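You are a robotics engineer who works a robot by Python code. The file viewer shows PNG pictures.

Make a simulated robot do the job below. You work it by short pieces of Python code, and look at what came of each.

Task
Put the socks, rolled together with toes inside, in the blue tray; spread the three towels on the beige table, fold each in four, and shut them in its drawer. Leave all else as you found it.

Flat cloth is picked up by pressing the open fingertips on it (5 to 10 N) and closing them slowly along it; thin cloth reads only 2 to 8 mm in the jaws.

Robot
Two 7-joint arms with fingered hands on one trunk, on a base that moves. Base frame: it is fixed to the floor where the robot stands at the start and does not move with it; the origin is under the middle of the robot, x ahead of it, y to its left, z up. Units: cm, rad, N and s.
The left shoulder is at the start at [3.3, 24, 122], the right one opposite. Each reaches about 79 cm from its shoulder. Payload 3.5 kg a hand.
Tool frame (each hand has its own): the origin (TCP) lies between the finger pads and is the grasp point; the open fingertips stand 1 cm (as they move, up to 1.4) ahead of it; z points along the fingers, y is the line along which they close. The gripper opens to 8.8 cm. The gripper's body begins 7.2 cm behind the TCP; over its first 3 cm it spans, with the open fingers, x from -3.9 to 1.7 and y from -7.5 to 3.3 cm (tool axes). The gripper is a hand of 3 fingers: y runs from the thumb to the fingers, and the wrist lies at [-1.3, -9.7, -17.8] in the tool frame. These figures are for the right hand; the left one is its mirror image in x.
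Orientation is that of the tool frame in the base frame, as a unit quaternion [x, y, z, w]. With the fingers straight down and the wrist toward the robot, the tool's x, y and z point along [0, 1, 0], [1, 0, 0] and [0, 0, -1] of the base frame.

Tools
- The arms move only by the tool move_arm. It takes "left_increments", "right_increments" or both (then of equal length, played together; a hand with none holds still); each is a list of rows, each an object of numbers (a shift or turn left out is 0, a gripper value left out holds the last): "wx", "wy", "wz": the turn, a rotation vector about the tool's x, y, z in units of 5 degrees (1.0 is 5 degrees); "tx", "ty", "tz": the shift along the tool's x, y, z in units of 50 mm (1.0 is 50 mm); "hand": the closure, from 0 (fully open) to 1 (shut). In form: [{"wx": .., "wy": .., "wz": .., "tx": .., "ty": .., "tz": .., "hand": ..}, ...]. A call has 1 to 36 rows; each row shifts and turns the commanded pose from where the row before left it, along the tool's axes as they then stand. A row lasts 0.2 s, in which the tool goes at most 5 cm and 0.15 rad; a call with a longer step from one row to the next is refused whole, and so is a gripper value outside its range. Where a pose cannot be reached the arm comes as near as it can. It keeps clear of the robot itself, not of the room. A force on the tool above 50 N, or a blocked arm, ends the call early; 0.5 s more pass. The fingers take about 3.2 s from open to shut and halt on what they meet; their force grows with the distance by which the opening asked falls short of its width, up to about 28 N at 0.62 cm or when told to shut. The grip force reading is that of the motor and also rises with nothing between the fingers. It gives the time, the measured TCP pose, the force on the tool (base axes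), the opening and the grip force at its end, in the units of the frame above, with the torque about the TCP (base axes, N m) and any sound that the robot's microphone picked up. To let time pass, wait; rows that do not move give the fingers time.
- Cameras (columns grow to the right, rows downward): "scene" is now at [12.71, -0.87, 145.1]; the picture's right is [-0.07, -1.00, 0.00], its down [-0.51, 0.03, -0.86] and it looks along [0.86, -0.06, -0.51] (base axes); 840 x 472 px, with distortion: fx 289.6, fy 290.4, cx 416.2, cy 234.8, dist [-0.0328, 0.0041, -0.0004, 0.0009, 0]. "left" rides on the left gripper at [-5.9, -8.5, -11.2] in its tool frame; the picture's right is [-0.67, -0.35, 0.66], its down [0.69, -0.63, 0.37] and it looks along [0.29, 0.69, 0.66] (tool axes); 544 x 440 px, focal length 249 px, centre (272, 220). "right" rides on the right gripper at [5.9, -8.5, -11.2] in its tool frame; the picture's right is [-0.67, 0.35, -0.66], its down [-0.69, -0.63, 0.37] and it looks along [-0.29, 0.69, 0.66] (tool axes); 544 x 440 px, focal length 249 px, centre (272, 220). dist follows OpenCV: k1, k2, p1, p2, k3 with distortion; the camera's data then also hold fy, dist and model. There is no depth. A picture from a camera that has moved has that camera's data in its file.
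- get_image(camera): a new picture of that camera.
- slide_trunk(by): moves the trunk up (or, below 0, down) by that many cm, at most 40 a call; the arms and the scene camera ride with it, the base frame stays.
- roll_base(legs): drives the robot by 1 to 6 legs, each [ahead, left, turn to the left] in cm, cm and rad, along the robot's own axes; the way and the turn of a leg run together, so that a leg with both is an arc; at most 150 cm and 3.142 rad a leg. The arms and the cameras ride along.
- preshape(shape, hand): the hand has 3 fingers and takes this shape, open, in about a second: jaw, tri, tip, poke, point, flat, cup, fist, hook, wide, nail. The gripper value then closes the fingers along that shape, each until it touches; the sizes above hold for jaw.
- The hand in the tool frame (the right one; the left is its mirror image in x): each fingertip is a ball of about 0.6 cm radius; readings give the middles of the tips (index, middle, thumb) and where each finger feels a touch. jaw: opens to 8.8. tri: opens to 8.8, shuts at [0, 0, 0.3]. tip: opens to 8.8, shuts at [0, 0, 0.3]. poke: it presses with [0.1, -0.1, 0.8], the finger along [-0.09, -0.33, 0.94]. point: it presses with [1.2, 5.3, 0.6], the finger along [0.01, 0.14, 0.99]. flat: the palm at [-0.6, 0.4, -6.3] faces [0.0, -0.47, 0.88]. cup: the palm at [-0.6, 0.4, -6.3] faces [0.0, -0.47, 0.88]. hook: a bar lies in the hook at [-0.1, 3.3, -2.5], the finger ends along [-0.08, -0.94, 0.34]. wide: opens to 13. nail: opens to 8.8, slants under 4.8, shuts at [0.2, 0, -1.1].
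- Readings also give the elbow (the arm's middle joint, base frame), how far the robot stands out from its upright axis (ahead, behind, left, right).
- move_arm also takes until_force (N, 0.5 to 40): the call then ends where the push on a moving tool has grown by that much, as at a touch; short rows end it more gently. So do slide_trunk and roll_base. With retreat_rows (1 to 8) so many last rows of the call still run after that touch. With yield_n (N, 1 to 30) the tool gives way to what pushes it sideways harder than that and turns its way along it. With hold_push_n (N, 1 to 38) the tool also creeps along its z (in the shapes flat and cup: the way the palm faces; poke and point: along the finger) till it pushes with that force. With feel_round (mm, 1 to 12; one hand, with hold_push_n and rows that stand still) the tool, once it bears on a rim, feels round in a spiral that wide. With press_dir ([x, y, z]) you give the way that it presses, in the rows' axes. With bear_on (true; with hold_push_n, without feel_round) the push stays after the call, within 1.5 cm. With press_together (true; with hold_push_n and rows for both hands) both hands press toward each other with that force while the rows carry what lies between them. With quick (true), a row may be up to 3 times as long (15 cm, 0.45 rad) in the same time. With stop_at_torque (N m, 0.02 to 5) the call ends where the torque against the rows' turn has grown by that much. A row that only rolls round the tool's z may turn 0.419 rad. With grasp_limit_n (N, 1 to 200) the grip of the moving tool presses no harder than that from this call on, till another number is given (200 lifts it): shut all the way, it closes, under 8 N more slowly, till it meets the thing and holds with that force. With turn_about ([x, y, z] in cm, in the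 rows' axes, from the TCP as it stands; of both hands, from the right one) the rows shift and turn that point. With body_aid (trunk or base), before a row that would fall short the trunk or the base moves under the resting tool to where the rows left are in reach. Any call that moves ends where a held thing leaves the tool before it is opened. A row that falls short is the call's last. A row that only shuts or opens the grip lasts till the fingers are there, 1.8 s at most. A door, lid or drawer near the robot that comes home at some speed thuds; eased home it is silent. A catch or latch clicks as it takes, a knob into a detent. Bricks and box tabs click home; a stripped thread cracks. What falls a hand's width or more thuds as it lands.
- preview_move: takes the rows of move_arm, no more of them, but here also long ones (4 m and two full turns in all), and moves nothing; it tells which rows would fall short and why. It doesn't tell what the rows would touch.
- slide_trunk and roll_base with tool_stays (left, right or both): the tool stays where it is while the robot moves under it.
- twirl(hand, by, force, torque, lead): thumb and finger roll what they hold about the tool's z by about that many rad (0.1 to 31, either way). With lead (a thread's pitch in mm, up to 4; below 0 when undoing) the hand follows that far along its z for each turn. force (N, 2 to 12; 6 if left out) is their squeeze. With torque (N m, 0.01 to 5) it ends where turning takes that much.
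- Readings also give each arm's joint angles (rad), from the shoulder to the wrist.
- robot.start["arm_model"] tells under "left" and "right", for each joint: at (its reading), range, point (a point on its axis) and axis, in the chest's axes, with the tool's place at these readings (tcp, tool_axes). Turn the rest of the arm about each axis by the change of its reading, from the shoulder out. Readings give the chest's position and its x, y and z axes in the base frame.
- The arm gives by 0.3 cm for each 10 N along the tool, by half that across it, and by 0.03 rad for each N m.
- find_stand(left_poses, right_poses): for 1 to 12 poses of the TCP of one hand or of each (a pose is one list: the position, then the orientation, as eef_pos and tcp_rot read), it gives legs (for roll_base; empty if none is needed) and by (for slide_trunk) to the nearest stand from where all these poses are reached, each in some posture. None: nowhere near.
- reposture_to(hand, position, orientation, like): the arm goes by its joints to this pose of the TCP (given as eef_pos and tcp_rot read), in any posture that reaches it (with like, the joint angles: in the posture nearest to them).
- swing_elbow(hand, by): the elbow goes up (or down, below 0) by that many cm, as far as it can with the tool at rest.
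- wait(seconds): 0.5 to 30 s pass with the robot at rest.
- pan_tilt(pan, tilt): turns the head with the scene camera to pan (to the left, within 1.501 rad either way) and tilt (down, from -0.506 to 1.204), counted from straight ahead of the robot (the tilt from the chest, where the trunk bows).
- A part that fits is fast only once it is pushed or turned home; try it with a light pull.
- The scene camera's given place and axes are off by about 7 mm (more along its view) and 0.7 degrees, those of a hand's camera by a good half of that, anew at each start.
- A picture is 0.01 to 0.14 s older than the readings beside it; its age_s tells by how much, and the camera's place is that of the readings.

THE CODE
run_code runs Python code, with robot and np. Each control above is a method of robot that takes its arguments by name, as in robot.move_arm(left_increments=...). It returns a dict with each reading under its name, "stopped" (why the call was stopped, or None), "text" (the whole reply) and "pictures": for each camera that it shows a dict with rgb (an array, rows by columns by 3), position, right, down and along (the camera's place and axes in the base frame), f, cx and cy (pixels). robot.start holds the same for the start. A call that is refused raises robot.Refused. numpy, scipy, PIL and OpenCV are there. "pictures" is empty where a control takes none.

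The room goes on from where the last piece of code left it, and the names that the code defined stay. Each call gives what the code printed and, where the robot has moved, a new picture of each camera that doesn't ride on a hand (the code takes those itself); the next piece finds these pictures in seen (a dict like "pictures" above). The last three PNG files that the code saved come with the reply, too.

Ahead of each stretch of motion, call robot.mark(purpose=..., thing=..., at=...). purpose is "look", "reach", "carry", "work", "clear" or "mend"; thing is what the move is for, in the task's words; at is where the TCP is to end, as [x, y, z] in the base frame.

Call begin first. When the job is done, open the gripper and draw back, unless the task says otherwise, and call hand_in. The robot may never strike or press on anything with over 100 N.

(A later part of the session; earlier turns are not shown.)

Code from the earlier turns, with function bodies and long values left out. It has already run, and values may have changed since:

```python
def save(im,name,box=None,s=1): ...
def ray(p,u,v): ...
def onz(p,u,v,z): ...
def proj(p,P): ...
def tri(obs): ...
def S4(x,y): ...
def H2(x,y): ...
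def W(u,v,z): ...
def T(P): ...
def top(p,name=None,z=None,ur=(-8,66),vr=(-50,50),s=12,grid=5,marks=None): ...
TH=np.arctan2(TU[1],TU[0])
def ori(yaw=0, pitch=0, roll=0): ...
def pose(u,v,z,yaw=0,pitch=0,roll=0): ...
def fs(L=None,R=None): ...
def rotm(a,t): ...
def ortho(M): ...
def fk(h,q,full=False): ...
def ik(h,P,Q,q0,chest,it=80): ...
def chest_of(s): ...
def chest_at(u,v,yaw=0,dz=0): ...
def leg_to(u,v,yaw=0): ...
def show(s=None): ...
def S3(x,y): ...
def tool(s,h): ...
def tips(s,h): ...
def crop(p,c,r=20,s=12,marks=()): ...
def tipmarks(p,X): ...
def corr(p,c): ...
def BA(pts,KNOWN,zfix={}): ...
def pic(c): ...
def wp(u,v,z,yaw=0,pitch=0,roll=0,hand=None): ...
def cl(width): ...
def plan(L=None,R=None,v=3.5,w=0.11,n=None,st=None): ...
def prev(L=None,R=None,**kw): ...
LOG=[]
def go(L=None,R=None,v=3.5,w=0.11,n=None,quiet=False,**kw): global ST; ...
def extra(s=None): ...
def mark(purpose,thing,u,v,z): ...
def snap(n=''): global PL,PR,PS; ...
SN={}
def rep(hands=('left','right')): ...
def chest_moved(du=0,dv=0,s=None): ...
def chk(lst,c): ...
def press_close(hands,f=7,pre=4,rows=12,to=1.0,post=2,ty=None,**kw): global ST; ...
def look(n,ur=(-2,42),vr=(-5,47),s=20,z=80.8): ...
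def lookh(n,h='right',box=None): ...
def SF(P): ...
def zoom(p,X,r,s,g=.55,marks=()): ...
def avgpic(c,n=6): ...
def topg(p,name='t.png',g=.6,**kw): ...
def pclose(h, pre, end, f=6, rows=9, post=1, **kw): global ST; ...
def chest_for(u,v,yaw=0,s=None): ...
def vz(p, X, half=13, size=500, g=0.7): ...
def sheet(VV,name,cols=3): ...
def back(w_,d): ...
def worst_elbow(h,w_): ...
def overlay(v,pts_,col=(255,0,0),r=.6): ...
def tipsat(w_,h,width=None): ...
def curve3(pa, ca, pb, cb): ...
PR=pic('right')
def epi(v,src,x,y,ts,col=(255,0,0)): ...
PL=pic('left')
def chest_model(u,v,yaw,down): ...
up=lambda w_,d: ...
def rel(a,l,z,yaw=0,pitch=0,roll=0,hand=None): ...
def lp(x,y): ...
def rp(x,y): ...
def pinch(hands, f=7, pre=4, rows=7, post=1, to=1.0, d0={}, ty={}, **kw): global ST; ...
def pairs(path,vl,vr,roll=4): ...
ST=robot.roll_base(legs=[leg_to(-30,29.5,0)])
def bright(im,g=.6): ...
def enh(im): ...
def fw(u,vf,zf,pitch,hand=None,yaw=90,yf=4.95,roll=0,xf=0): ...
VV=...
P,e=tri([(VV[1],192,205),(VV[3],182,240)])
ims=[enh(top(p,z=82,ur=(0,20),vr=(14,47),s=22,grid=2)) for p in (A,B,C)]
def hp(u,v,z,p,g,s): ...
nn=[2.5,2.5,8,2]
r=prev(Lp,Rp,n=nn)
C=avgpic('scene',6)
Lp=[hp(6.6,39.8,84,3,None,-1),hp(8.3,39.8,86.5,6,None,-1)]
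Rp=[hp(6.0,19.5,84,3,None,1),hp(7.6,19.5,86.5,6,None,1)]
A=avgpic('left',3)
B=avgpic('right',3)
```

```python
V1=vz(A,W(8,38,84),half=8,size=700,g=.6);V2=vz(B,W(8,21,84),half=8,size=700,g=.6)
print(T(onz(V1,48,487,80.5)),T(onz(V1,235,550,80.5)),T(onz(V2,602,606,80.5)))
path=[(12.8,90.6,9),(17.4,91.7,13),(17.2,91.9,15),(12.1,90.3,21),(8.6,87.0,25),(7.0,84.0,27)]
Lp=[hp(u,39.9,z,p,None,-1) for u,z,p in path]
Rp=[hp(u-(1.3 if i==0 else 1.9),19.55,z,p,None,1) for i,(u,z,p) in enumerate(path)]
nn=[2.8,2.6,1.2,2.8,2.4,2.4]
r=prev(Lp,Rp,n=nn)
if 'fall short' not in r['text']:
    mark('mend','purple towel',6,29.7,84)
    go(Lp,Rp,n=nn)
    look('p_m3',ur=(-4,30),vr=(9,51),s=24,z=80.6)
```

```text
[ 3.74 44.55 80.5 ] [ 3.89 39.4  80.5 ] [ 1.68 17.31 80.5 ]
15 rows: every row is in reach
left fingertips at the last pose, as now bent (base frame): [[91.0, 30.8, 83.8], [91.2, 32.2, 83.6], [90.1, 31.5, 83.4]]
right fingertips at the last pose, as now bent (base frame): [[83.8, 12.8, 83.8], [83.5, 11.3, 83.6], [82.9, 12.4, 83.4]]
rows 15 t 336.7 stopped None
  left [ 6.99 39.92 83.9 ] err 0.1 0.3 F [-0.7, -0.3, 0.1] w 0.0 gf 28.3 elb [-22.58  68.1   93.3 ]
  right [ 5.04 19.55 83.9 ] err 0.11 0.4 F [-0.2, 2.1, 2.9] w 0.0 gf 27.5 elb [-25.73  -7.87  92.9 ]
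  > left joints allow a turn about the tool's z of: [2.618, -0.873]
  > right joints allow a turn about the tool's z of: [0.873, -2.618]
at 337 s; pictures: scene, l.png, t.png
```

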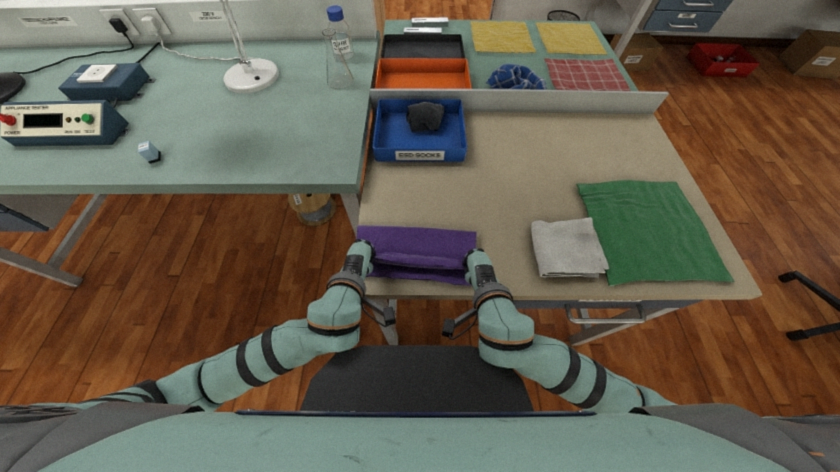

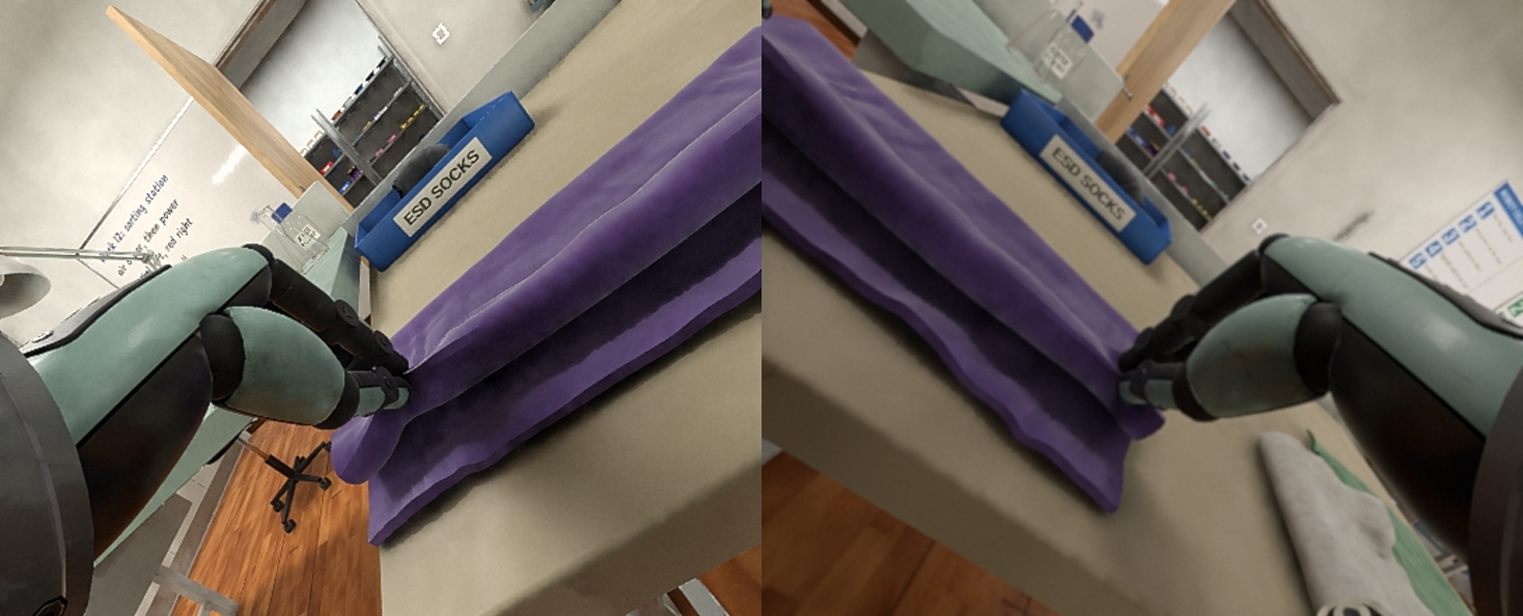

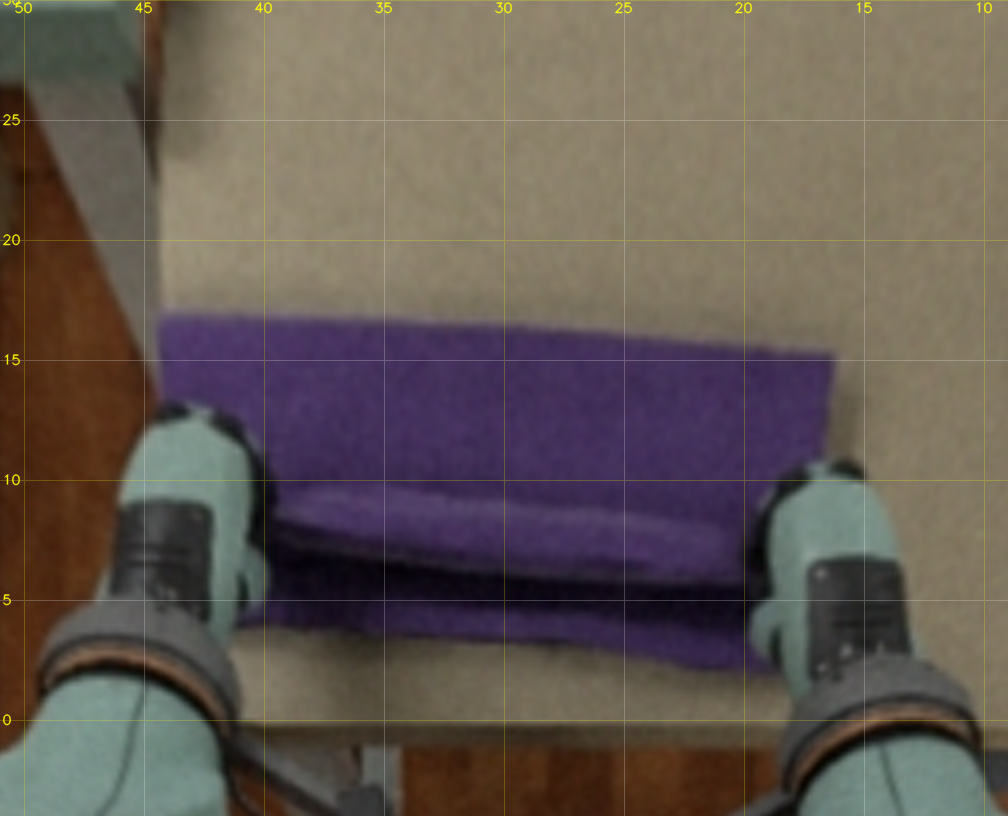

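```python
pl=[(11,87.5,22),(16.5,89.2,16),(18.5,88.7,14),(13,88.8,20),(10,86.2,25),(8.7,83.8,27)]
pr=[(8.8,87.7,22),(14.2,89.6,16),(16.1,89.4,14),(10.5,89.2,20),(7.3,86.4,25),(6.0,83.8,27)]
Lp=[hp(u,39.9,z,p,None,-1) for u,z,p in pl];Rp=[hp(u,19.55,z,p,None,1) for u,z,p in pr]
nn=[2.4,2.4,1.8,3,2.2,2.2]
r=prev(Lp,Rp,n=nn)
if 'fall short' not in r['text']:
    mark('mend','purple towel',7.3,29.7,83.8)
    go(Lp,Rp,n=nn)
    look('p_m4',ur=(-4,30),vr=(9,51),s=24,z=80.6)
```

```text
14 rows: every row is in reach
left fingertips at the last pose, as now bent (base frame): [[92.6, 30.3, 83.7], [92.9, 31.7, 83.5], [91.8, 31.1, 83.3]]
right fingertips at the last pose, as now bent (base frame): [[84.8, 12.5, 83.7], [84.5, 11.1, 83.6], [83.9, 12.2, 83.3]]
rows 14 t 339.8 stopped None
  left [ 8.78 39.86 83.82] err 0.09 0.4 F [-0.6, 0.1, 1.0] w 0.0 gf 27.8 elb [-21.62  67.63  93.2 ]
  right [ 6.08 19.55 83.82] err 0.08 0.3 F [-1.7, 1.9, 2.2] w 0.0 gf 27.9 elb [-25.42  -7.48  92.8 ]
  > left joints allow a turn about the tool's z of: [3.665, -0.873]
  > right joints allow a turn about the tool's z of: [0.873, -2.618]
at 340 s; pictures: scene, l.png, t.png
```

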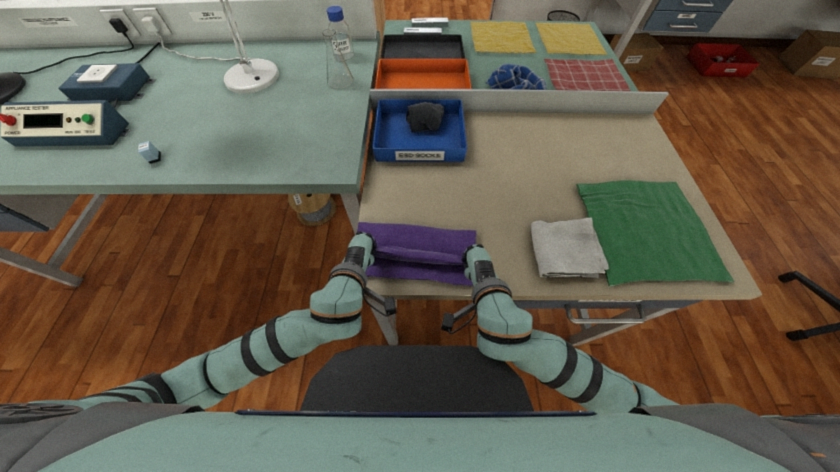

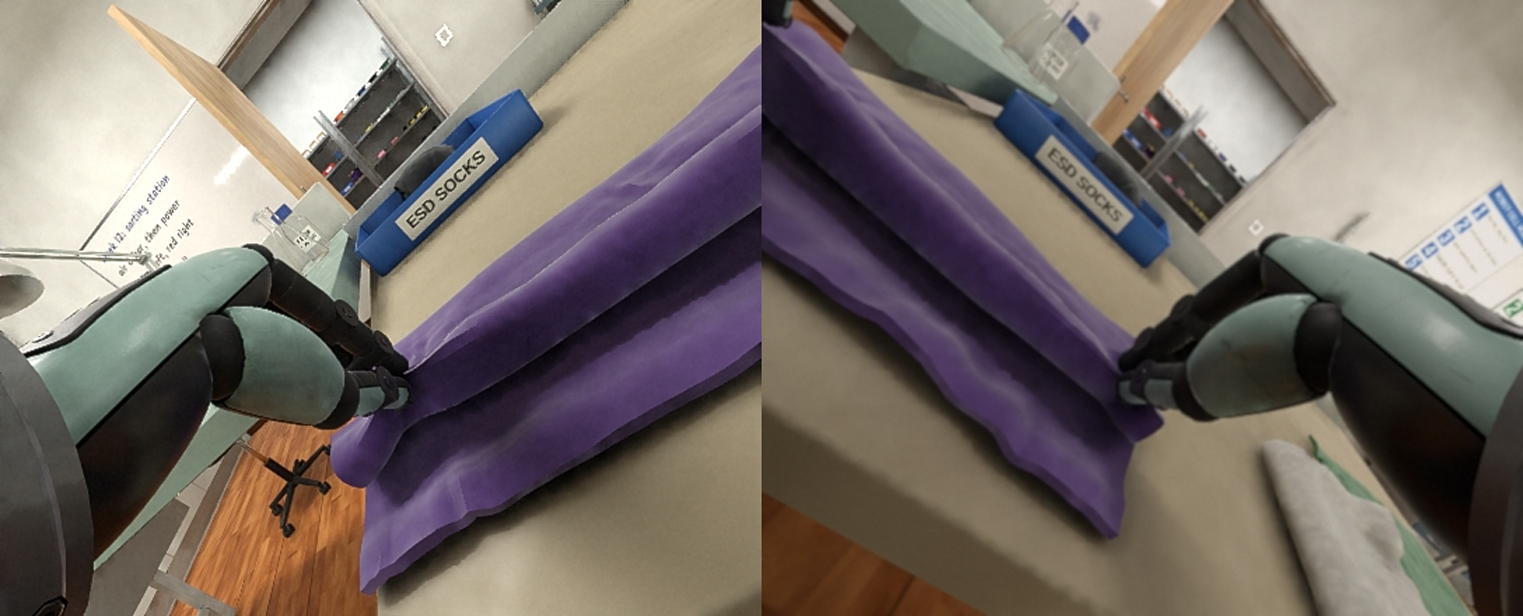

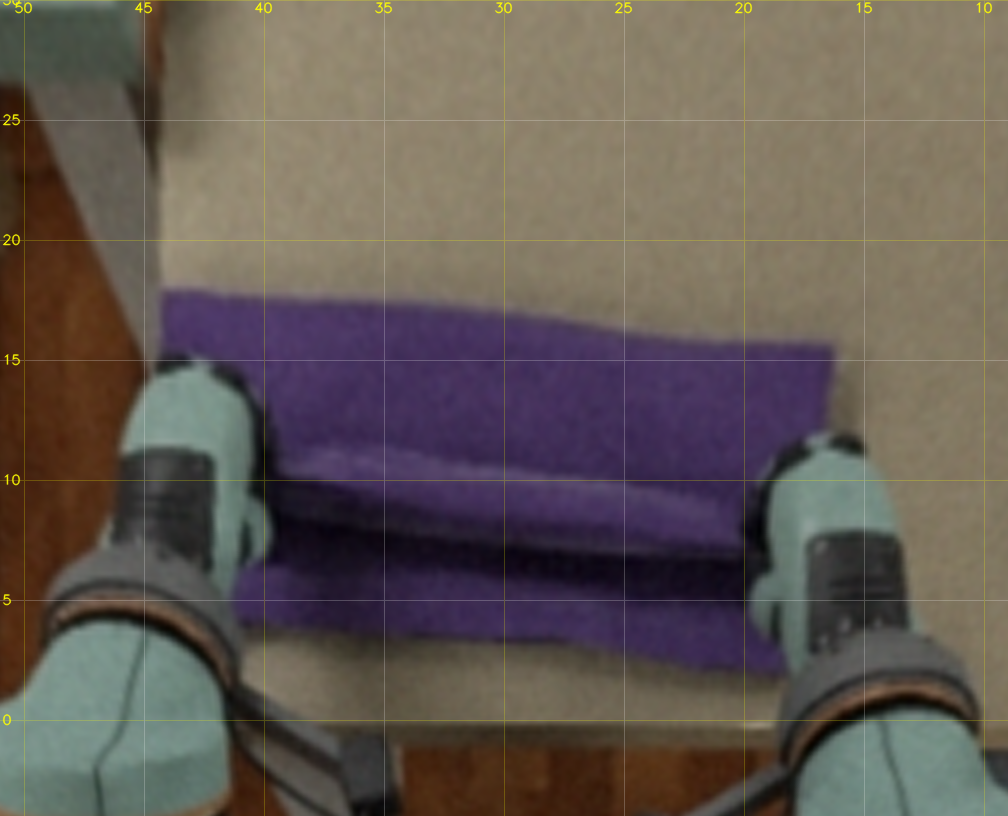

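```python
path=[(7.5,83.2,29,None),(6.9,83.3,28,cl(2.4)),(5.0,85.5,20,cl(3.8)),(5.5,89,10,cl(4.2))]
Lp=[hp(u,39.9,z,p,g,-1) for (u,z,p,g) in path]
Rp=[hp(u-2.7,19.6,z,p,g,1) for (u,z,p,g) in path]
vv=[1.0,1,1.8,2.5]
r=prev(Lp,Rp,v=vv)
if 'fall short' not in r['text']:
    mark('clear','purple towel',4.2,29.7,89)
    go(Lp,Rp,v=vv)
    look('p_m5',ur=(-4,30),vr=(9,51),s=24,z=80.9)
```

```text
10 rows: every row is in reach
left fingertips at the last pose, as now bent (base frame): [[89.4, 31.2, 88.8], [89.6, 32.6, 88.6], [88.5, 32.0, 88.6]]
right fingertips at the last pose, as now bent (base frame): [[81.7, 13.5, 88.8], [81.2, 12.0, 88.6], [80.6, 13.1, 88.7]]
rows 10 t 342.3 stopped None
  left [ 5.47 39.86 89.03] err 0.06 0.4 F [1.1, -1.1, -2.7] w 3.99 gf 0.0 elb [-21.87  62.8   91.2 ]
  right [ 2.79 19.59 89.05] err 0.05 0.3 F [-1.7, 0.8, -0.1] w 4.1 gf 0.1 elb [-25.84  -2.1   90.7 ]
  > left joints allow a turn about the tool's z of: [5.585, -0.698]
  > right joints allow a turn about the tool's z of: [0.524, -5.76]
at 342 s; pictures: scene, l.png, t.png
```

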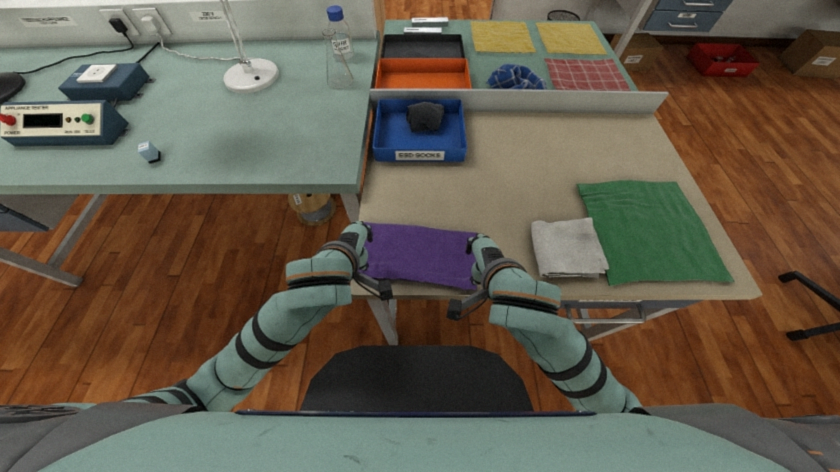

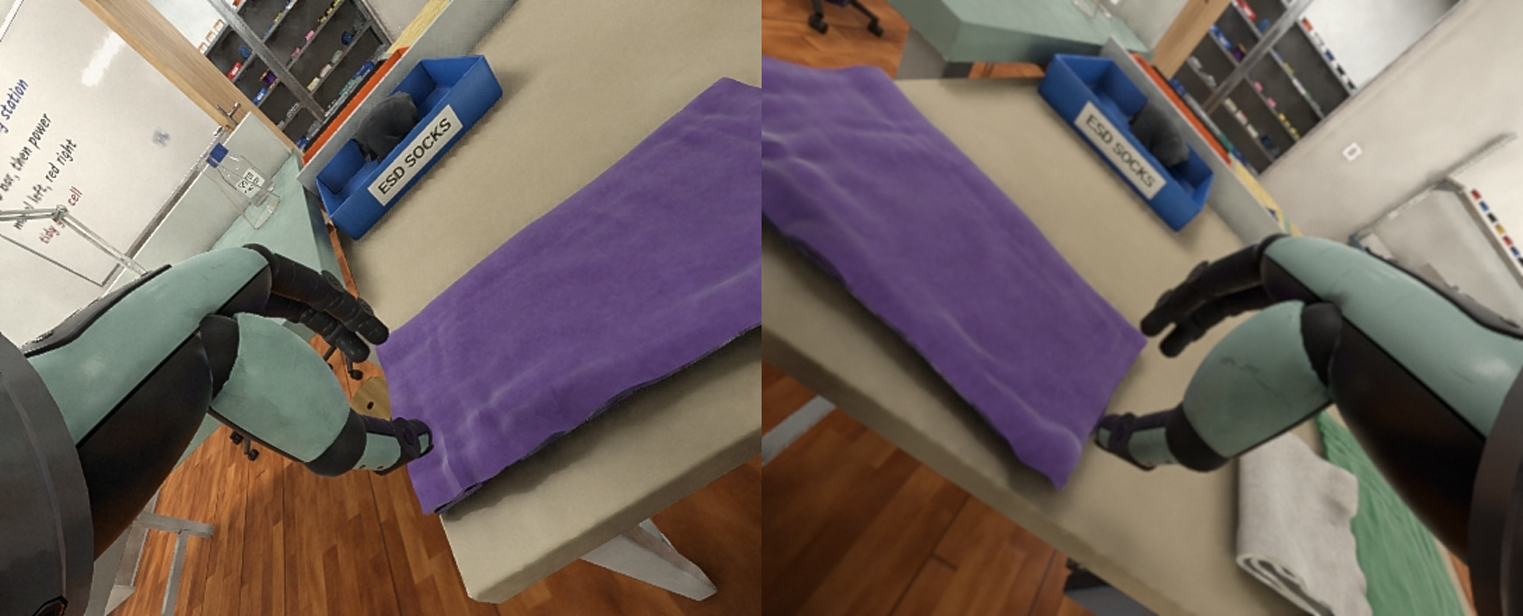

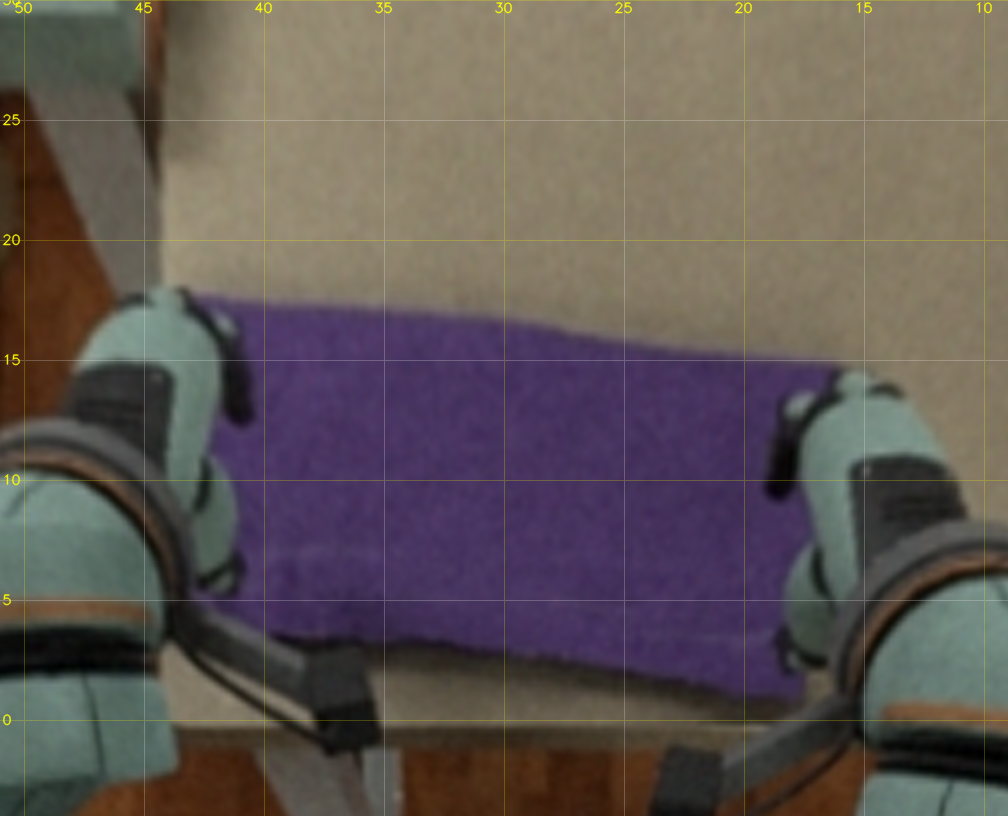

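```python
Lp=[wp(4.5,47,91.5,0,10,-4,hand=cl(3.4)),wp(3.5,56,94,0,10,-4,hand=cl(2.7)),wp(3,59,95,0,10,-4),(None,None,None)]
Rp=[wp(5.5,24,90,25,7,2),wp(9,35,89,62,4,0,hand=cl(3.4)),wp(10.3,40.7,85.3,83,2.5,0),wp(10.4,41.2,82.3,86,2.5,0)]
vv=[3.5,3.5,2.8,1.3]
r=prev(Lp,Rp,v=vv,w=.13)
if 'fall short' not in r['text']:
    mark('reach','purple towel',10.4,41.2,82.3)
    go(Lp,Rp,v=vv,w=.13)
    snap('p_f2b');C=avgpic('scene',6)
    tp=[T(x) for x in tips(ST,'right')];print(tp,ST['right_joint angles'])
    save(np.hstack([PL['rgb'],PR['rgb']]),'l.png',s=1.4)
    save(np.hstack([top(PR,z=81.1,ur=(0,22),vr=(32,50),s=30,grid=2,marks=tp),top(C,z=81.1,ur=(0,22),vr=(14,50),s=30,grid=2,marks=tp)]),'h.png')
```

```text
16 rows: left hand would fall short: row 4, 5, 6, 7, 8, 9, 10, 11, 12, 13 (row 4: joint 4 at its end (1 is at the shoulder); short by 1.6 cm and 0.0 rad; the last pose is in reach with the trunk moved by 5.0 cm; with body_aid the robot looks for a place from which the rows are in reach)
left fingertips at the last pose, as now bent (base frame): [[94.2, 49.8, 95.2], [94.6, 51.1, 95.1], [89.3, 51.6, 94.3]]
right fingertips at the last pose, as now bent (base frame): [[94.6, 34.5, 82.1], [96.0, 34.0, 82.2], [93.3, 29.2, 82.0]]
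at 342 s; pictures: scene
```

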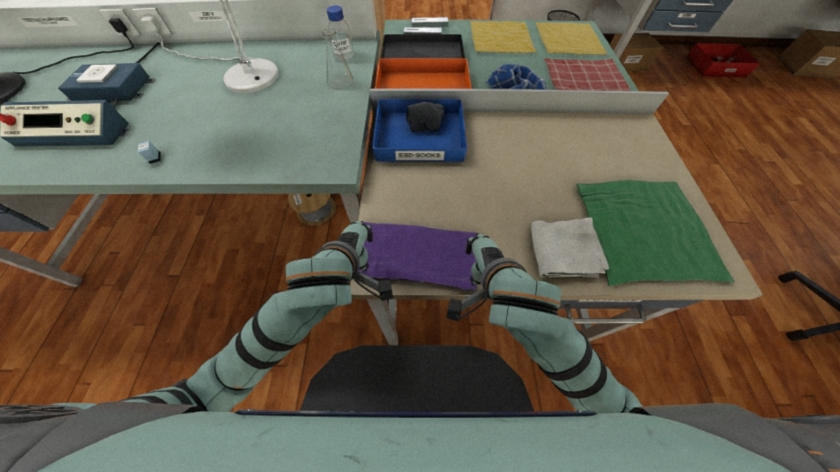

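```python
Lp=[wp(8,47,90,0,9,-4,hand=cl(3.4)),wp(11,56,91,0,8,-4,hand=cl(2.7)),wp(12,59,91.5,0,8,-4),(None,None,None)]
r=prev(Lp,Rp,v=vv,w=.13)
if 'fall short' not in r['text']:
    mark('reach','purple towel',10.4,41.2,82.3)
    go(Lp,Rp,v=vv,w=.13)
    snap('p_f2b');C=avgpic('scene',6)
    tp=[T(x) for x in tips(ST,'right')];print(tp,ST['right_joint angles'])
    save(np.hstack([PL['rgb'],PR['rgb']]),'l.png',s=1.4)
    save(np.hstack([top(PR,z=81.1,ur=(0,22),vr=(32,50),s=30,grid=2,marks=tp),top(C,z=81.1,ur=(0,22),vr=(14,50),s=30,grid=2,marks=tp)]),'h.png')
```

```text
16 rows: every row is in reach
left fingertips at the last pose, as now bent (base frame): [[102.9, 47.4, 91.6], [103.3, 48.7, 91.5], [97.9, 49.3, 90.9]]
right fingertips at the last pose, as now bent (base frame): [[94.6, 34.5, 82.1], [96.0, 34.0, 82.2], [93.3, 29.2, 82.0]]
rows 16 t 346.4 stopped None
  left [12.07 59.03 91.47] err 0.08 0.5 F [-0.8, -1.7, -1.7] w 2.77 gf 0.1 elb [-23.28  76.81 100.19]
  right [10.35 41.19 82.33] err 0.06 0.3 F [0.4, 0.2, -0.4] w 3.5 gf 0.1 elb [-3.8   5.63 98.6 ]
  > left joints allow a turn about the tool's z of: [5.061, -1.571]
  > right joints allow a turn about the tool's z of: [1.222, -1.396]
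[array([10.01, 43.58, 82.09]), array([11.53, 43.45, 82.16]), array([10.13, 38.81, 81.9 ])] [0.815, 0.199, -0.925, 1.459, 1.316, -1.237, -0.105]
at 346 s; pictures: scene, l.png, h.png
```

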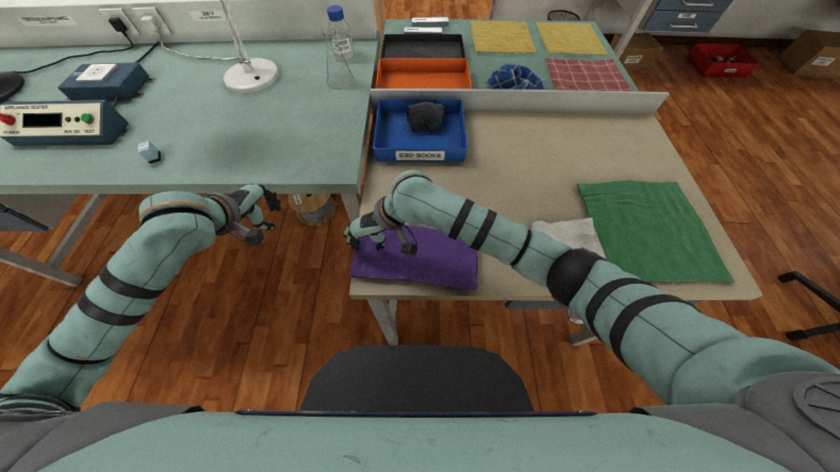

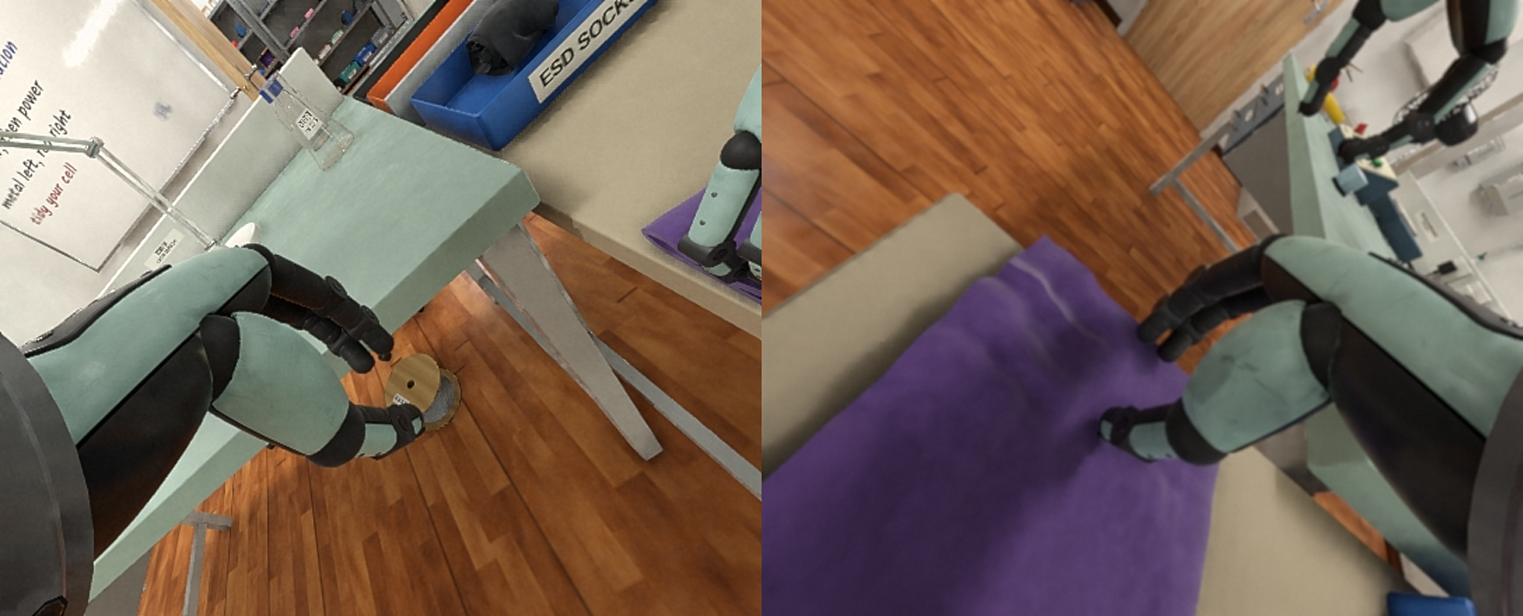

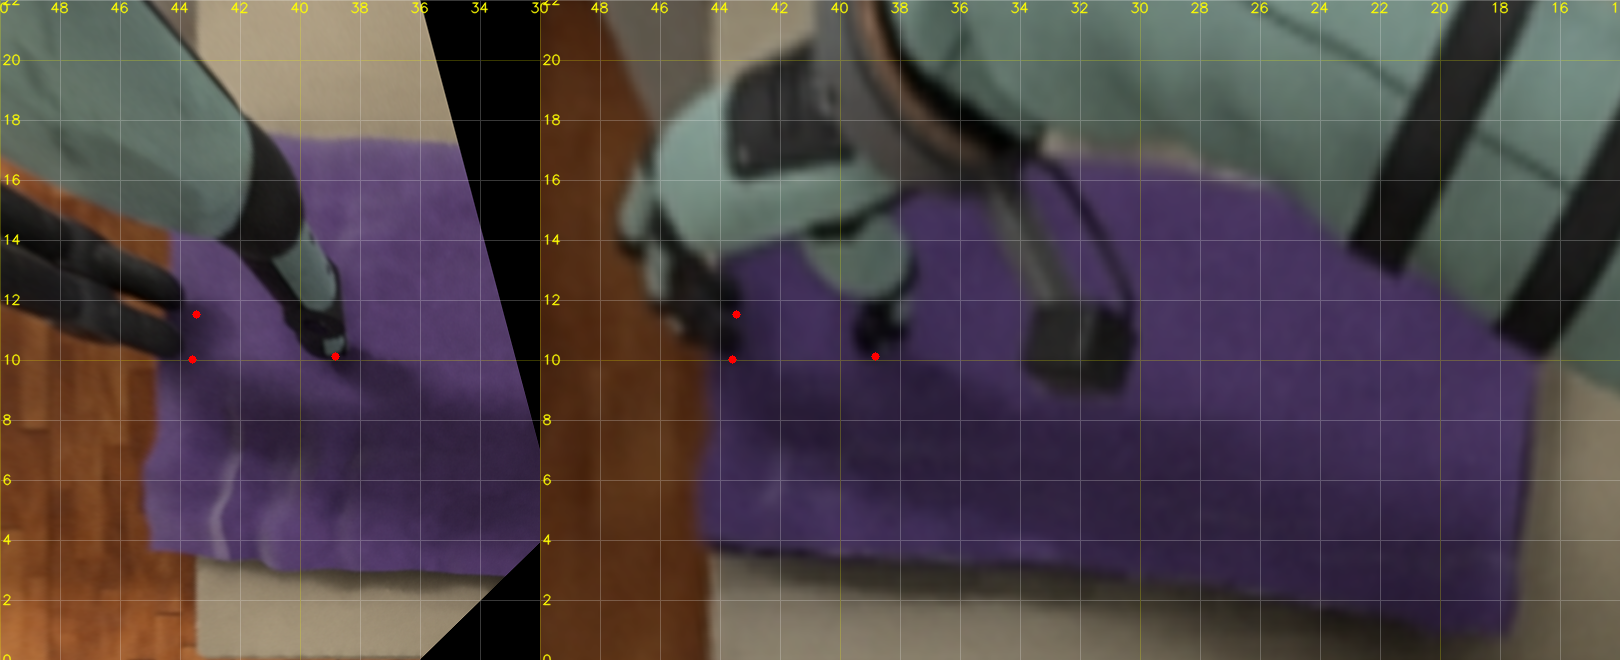

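```python
mark('reach','purple towel',10.4,41.2,81.4)
pinch(['right'],f=8,pre=5,rows=8)
snap('p_f2c');C=avgpic('scene',6)
X=W(10,41,81.5)
sheet([vz(PR,X,half=9,size=500,g=.6),vz(PL,X,half=9,size=500,g=.6),vz(C,X,half=9,size=500,g=.6)],'h.png')
top(C,'t.png',z=81,ur=(-2,22),vr=(12,50),s=26,grid=2)
```

```text
t 350.5 stopped None
  right [10.41 41.27 81.33] F [-1.5, 0.5, 8.6] w 0.91 gf 28.2 tips [[0.53, 0.98, 0.26], [-0.95, 1.01, 0.18], [0.07, -0.53, 0.05]]
  > right joints allow a turn about the tool's z of: [1.222, -1.222]
at 351 s; pictures: scene, h.png, t.png
```

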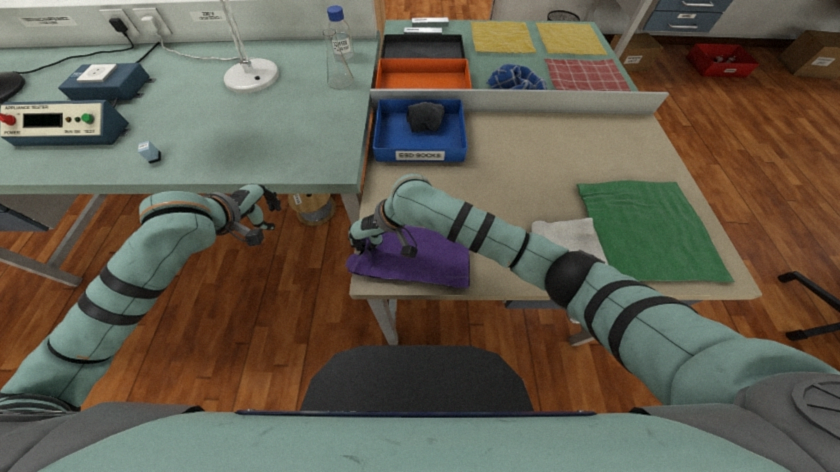

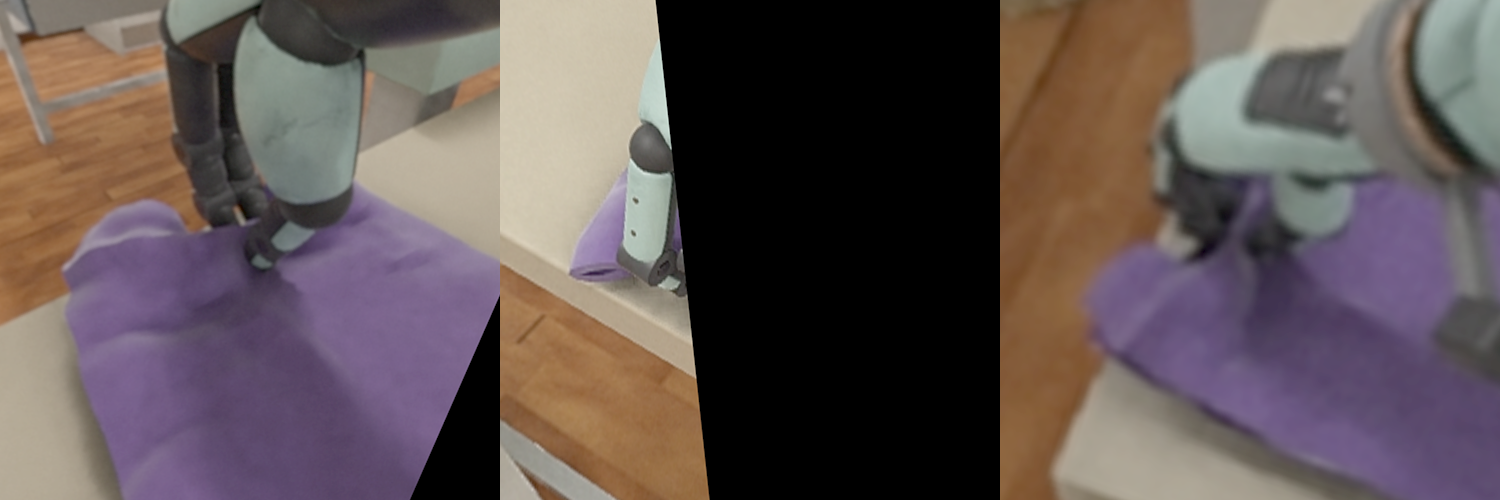

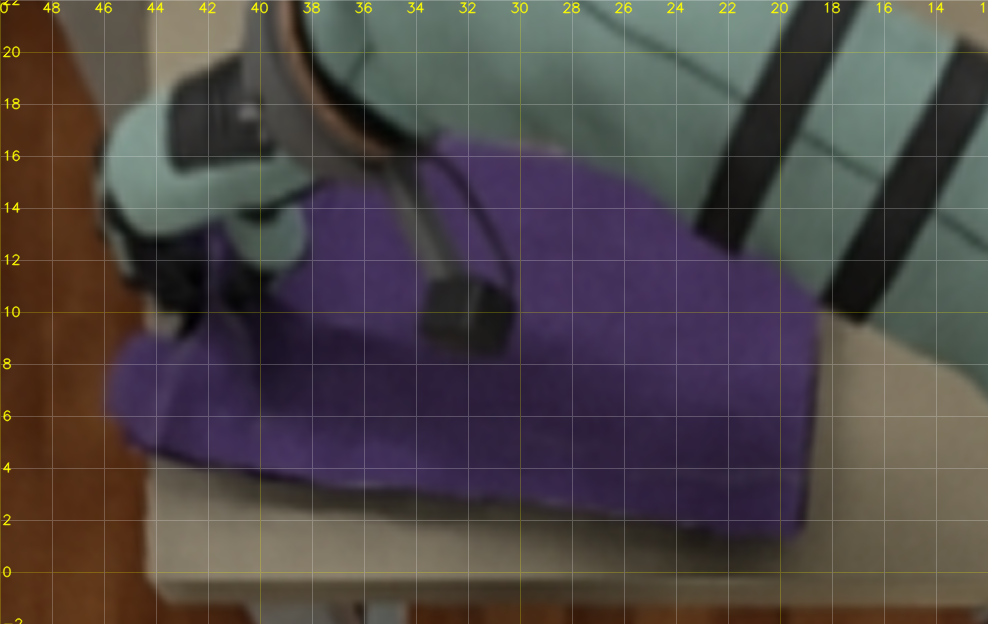

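```python
P0=np.array([8.2,18.6]);e_=np.array([.096,.995])
def ax(s,z,p,g=None,yaw=85): 
    q=P0+s*e_;return wp(q[0],q[1],z,yaw,p,0,hand=g)
Rp=[ax(22.0,84.2,5),ax(19.2,88.0,11),ax(14.3,90.0,19),ax(9.1,88.5,26),ax(6.0,85.6,29),ax(4.9,84.0,30)]
vv=[1.4,2,2.2,2.2,1.8,1.3]
r=prev(R=Rp,v=vv)
if 'fall short' not in r['text']:
    mark('work','fold the purple towel in four',*T(Rp[-1][0]))
    go(R=Rp,v=vv)
    snap('p_f2e');C=avgpic('scene',8)
    X=W(8.5,25,83)
    sheet([vz(PR,X,half=10,size=700,g=.6),vz(C,X,half=12,size=700,g=.6)],'h.png',cols=2)
    save(bright(top(C,z=81,ur=(-2,22),vr=(10,42),s=28,grid=2)),'t.png')
```

```text
14 rows: every row is in reach
right fingertips at the last pose, as now bent (base frame): [[87.8, 16.2, 83.9], [89.1, 15.7, 84.0], [87.7, 14.7, 83.4]]
rows 14 t 353.7 stopped None
  right [ 8.71 23.35 83.69] err 0.34 0.5 F [-4.2, 0.0, 1.0] w 0.53 gf 28.1 elb [-15.95  -9.16  95.5 ]
  > right joints allow a turn about the tool's z of: [1.92, -3.665]
at 354 s; pictures: scene, h.png, t.png
```

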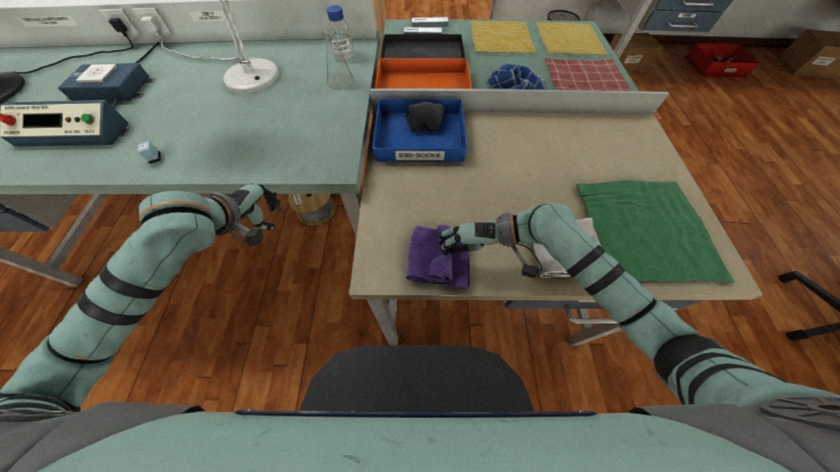

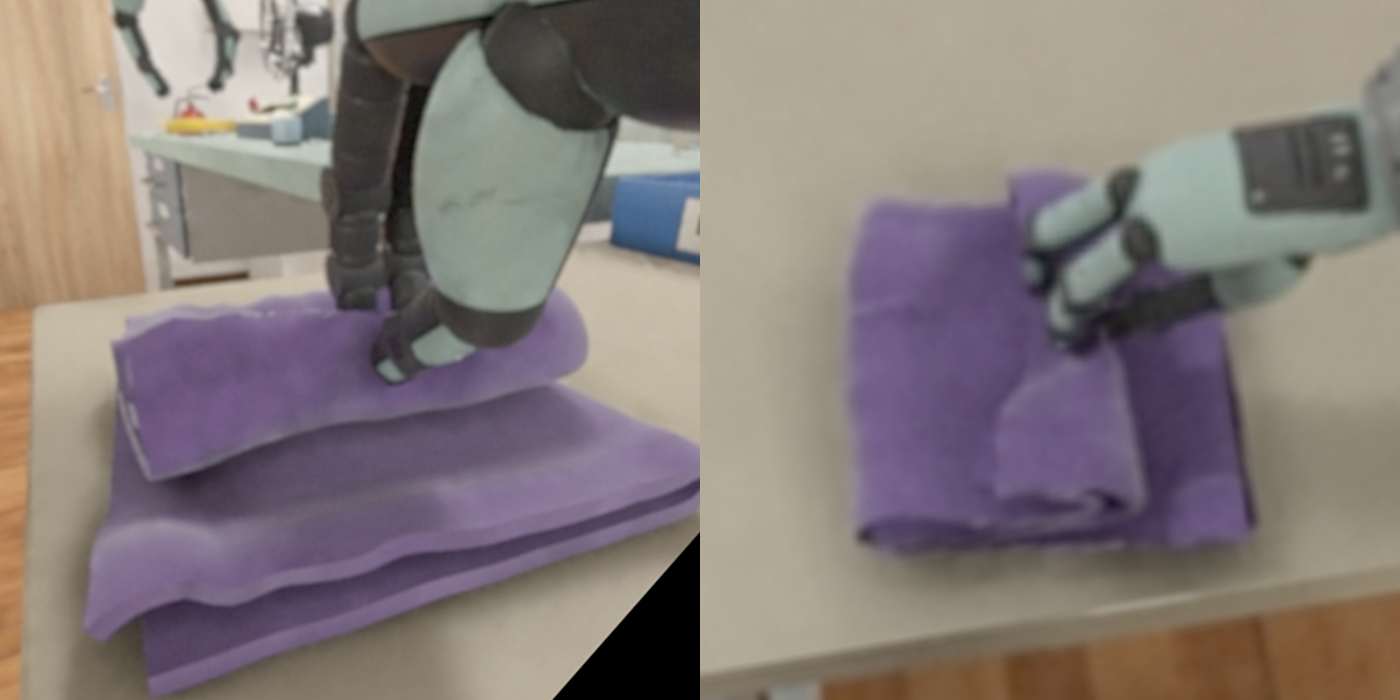

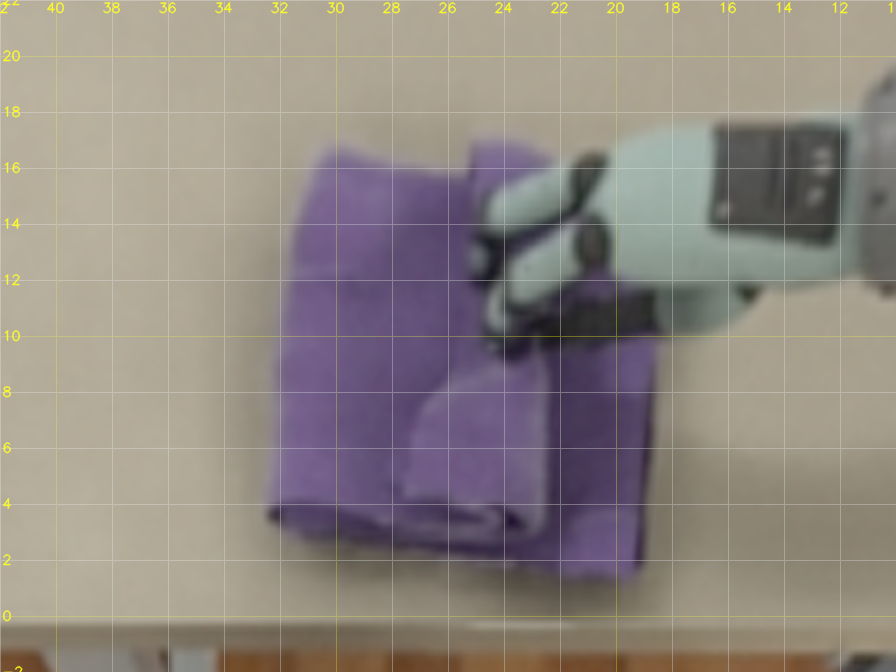

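```python
Rp=[ax(4.2,83.8,30),ax(3.6,84.0,29,cl(2.6)),ax(1.8,86,20,cl(4.2)),ax(2.5,88.5,10,cl(5.5))]
vv=[1,1,1.8,2.5]
r=prev(R=Rp,v=vv)
if 'fall short' not in r['text']:
    mark('clear','purple towel',*T(Rp[-1][0]))
    go(R=Rp,v=vv)
    snap('p_f2f');C=avgpic('scene',8);B=avgpic('right',4)
    X=W(8.5,25,82.5)
    V1=vz(B,X,half=10,size=700,g=.6);V2=vz(C,X,half=12,size=700,g=.6)
    sheet([V1,V2],'h.png',cols=2)
    save(bright(top(C,z=82,ur=(-2,22),vr=(10,42),s=28,grid=2)),'t.png')
```

```text
11 rows: every row is in reach
right fingertips at the last pose, as now bent (base frame): [[87.0, 14.1, 88.3], [88.4, 13.5, 88.3], [86.9, 12.5, 88.4]]
rows 11 t 356.3 stopped None
  right [ 8.46 21.1  88.47] err 0.04 0.3 F [-2.8, -0.3, 0.5] w 5.74 gf 0.1 elb [-10.78 -12.94 101.4 ]
  > right joints allow a turn about the tool's z of: [2.094, -4.014]
at 356 s; pictures: scene, h.png, t.png
```

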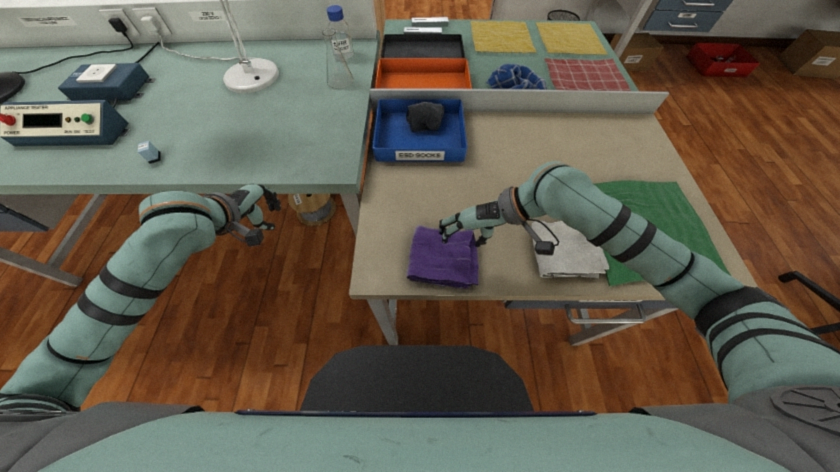

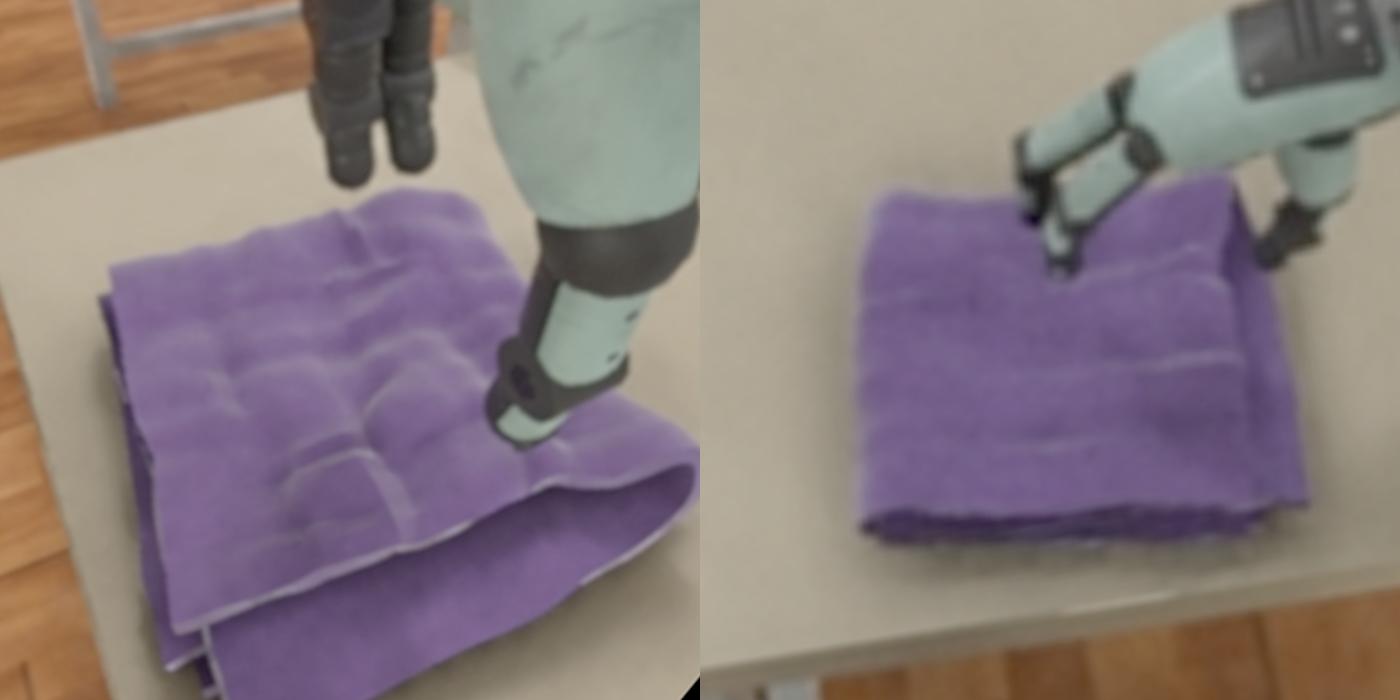

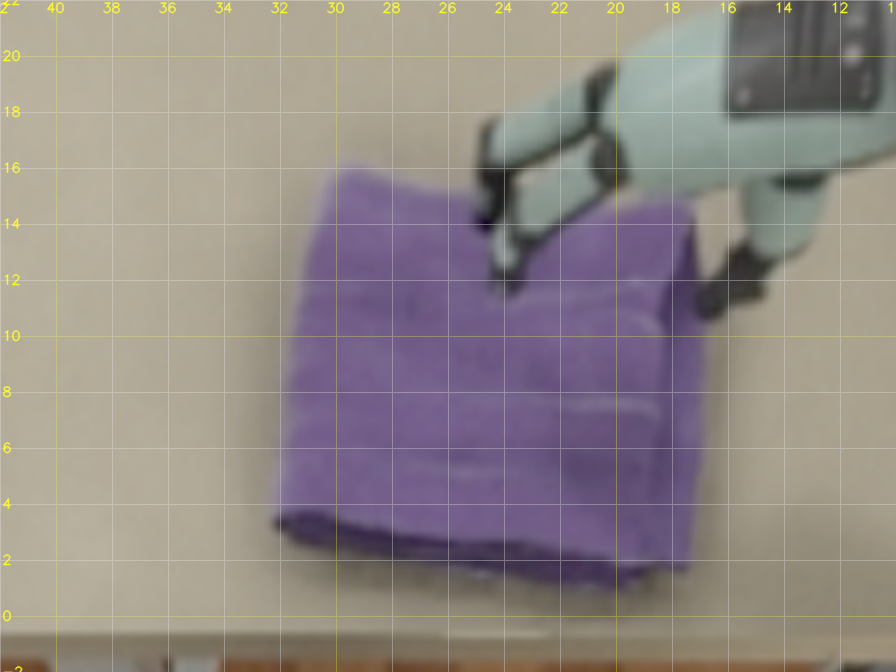

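```python
for px in [(783,279),(790,337),(838,300)]:
    print(T(onz(C,*px,3)))
P_=SN['w_free'][0]
for px in [(735,283),(738,341),(812,326),(803,292),(837,400)]:
    print(T(onz(P_,*px,3)))
print(leg_to(-30,-25.5,0),ST['stands out'])
```

```text
[  33.04 -158.19    3.  ]
[   4.4 -143.4    3. ]
[  21.76 -179.85    3.  ]
[  32.73 -157.91    3.  ]
[   4.59 -144.14    3.  ]
[  11.04 -184.41    3.  ]
[  27.83 -191.14    3.  ]
[ -19.68 -174.54    3.  ]
[0.2565328313825736, -55.47786158589656, -0.003453883761462828] [47.0, 26.0, 55.0, 50.0]
at 356 s; pictures: none, as the robot has not moved
```

```python
mark('reach','green towel',8.5,-34.4,88.5)
ST=robot.roll_base(legs=[leg_to(-30,-25.5,0)]);LOG.append(ST)
print(ST['stopped'],T([*ST['robot x, y, heading'][:2],0]),np.degrees(ST['robot x, y, heading'][2]-TH));rep()
snap('g0');C=avgpic('scene',8)
top(C,'t.png',z=80.5,ur=(-8,36),vr=(-46,10),s=22,grid=2)
save(np.hstack([PL['rgb'],PR['rgb']]),'l.png',s=1.4)
```

```text
None [-29.68 -24.53   0.  ] 0.19789296246058963
t 359.9 stopped None
  left [12.61  4.36 91.51] F [-0.5, 0.0, 0.6] w 2.77 gf 0.0 tips [[-0.49, 1.93, 0.44], [0.88, 1.98, 0.26], [0.01, -1.96, 0.21]]
  right [  8.93 -33.52  88.5 ] F [-1.9, 0.2, 0.8] w 5.78 gf 0.0 tips [[0.45, 3.42, 0.35], [-0.87, 3.33, 0.32], [0.0, -3.39, 0.3]]
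at 360 s; pictures: scene, t.png, l.png
```

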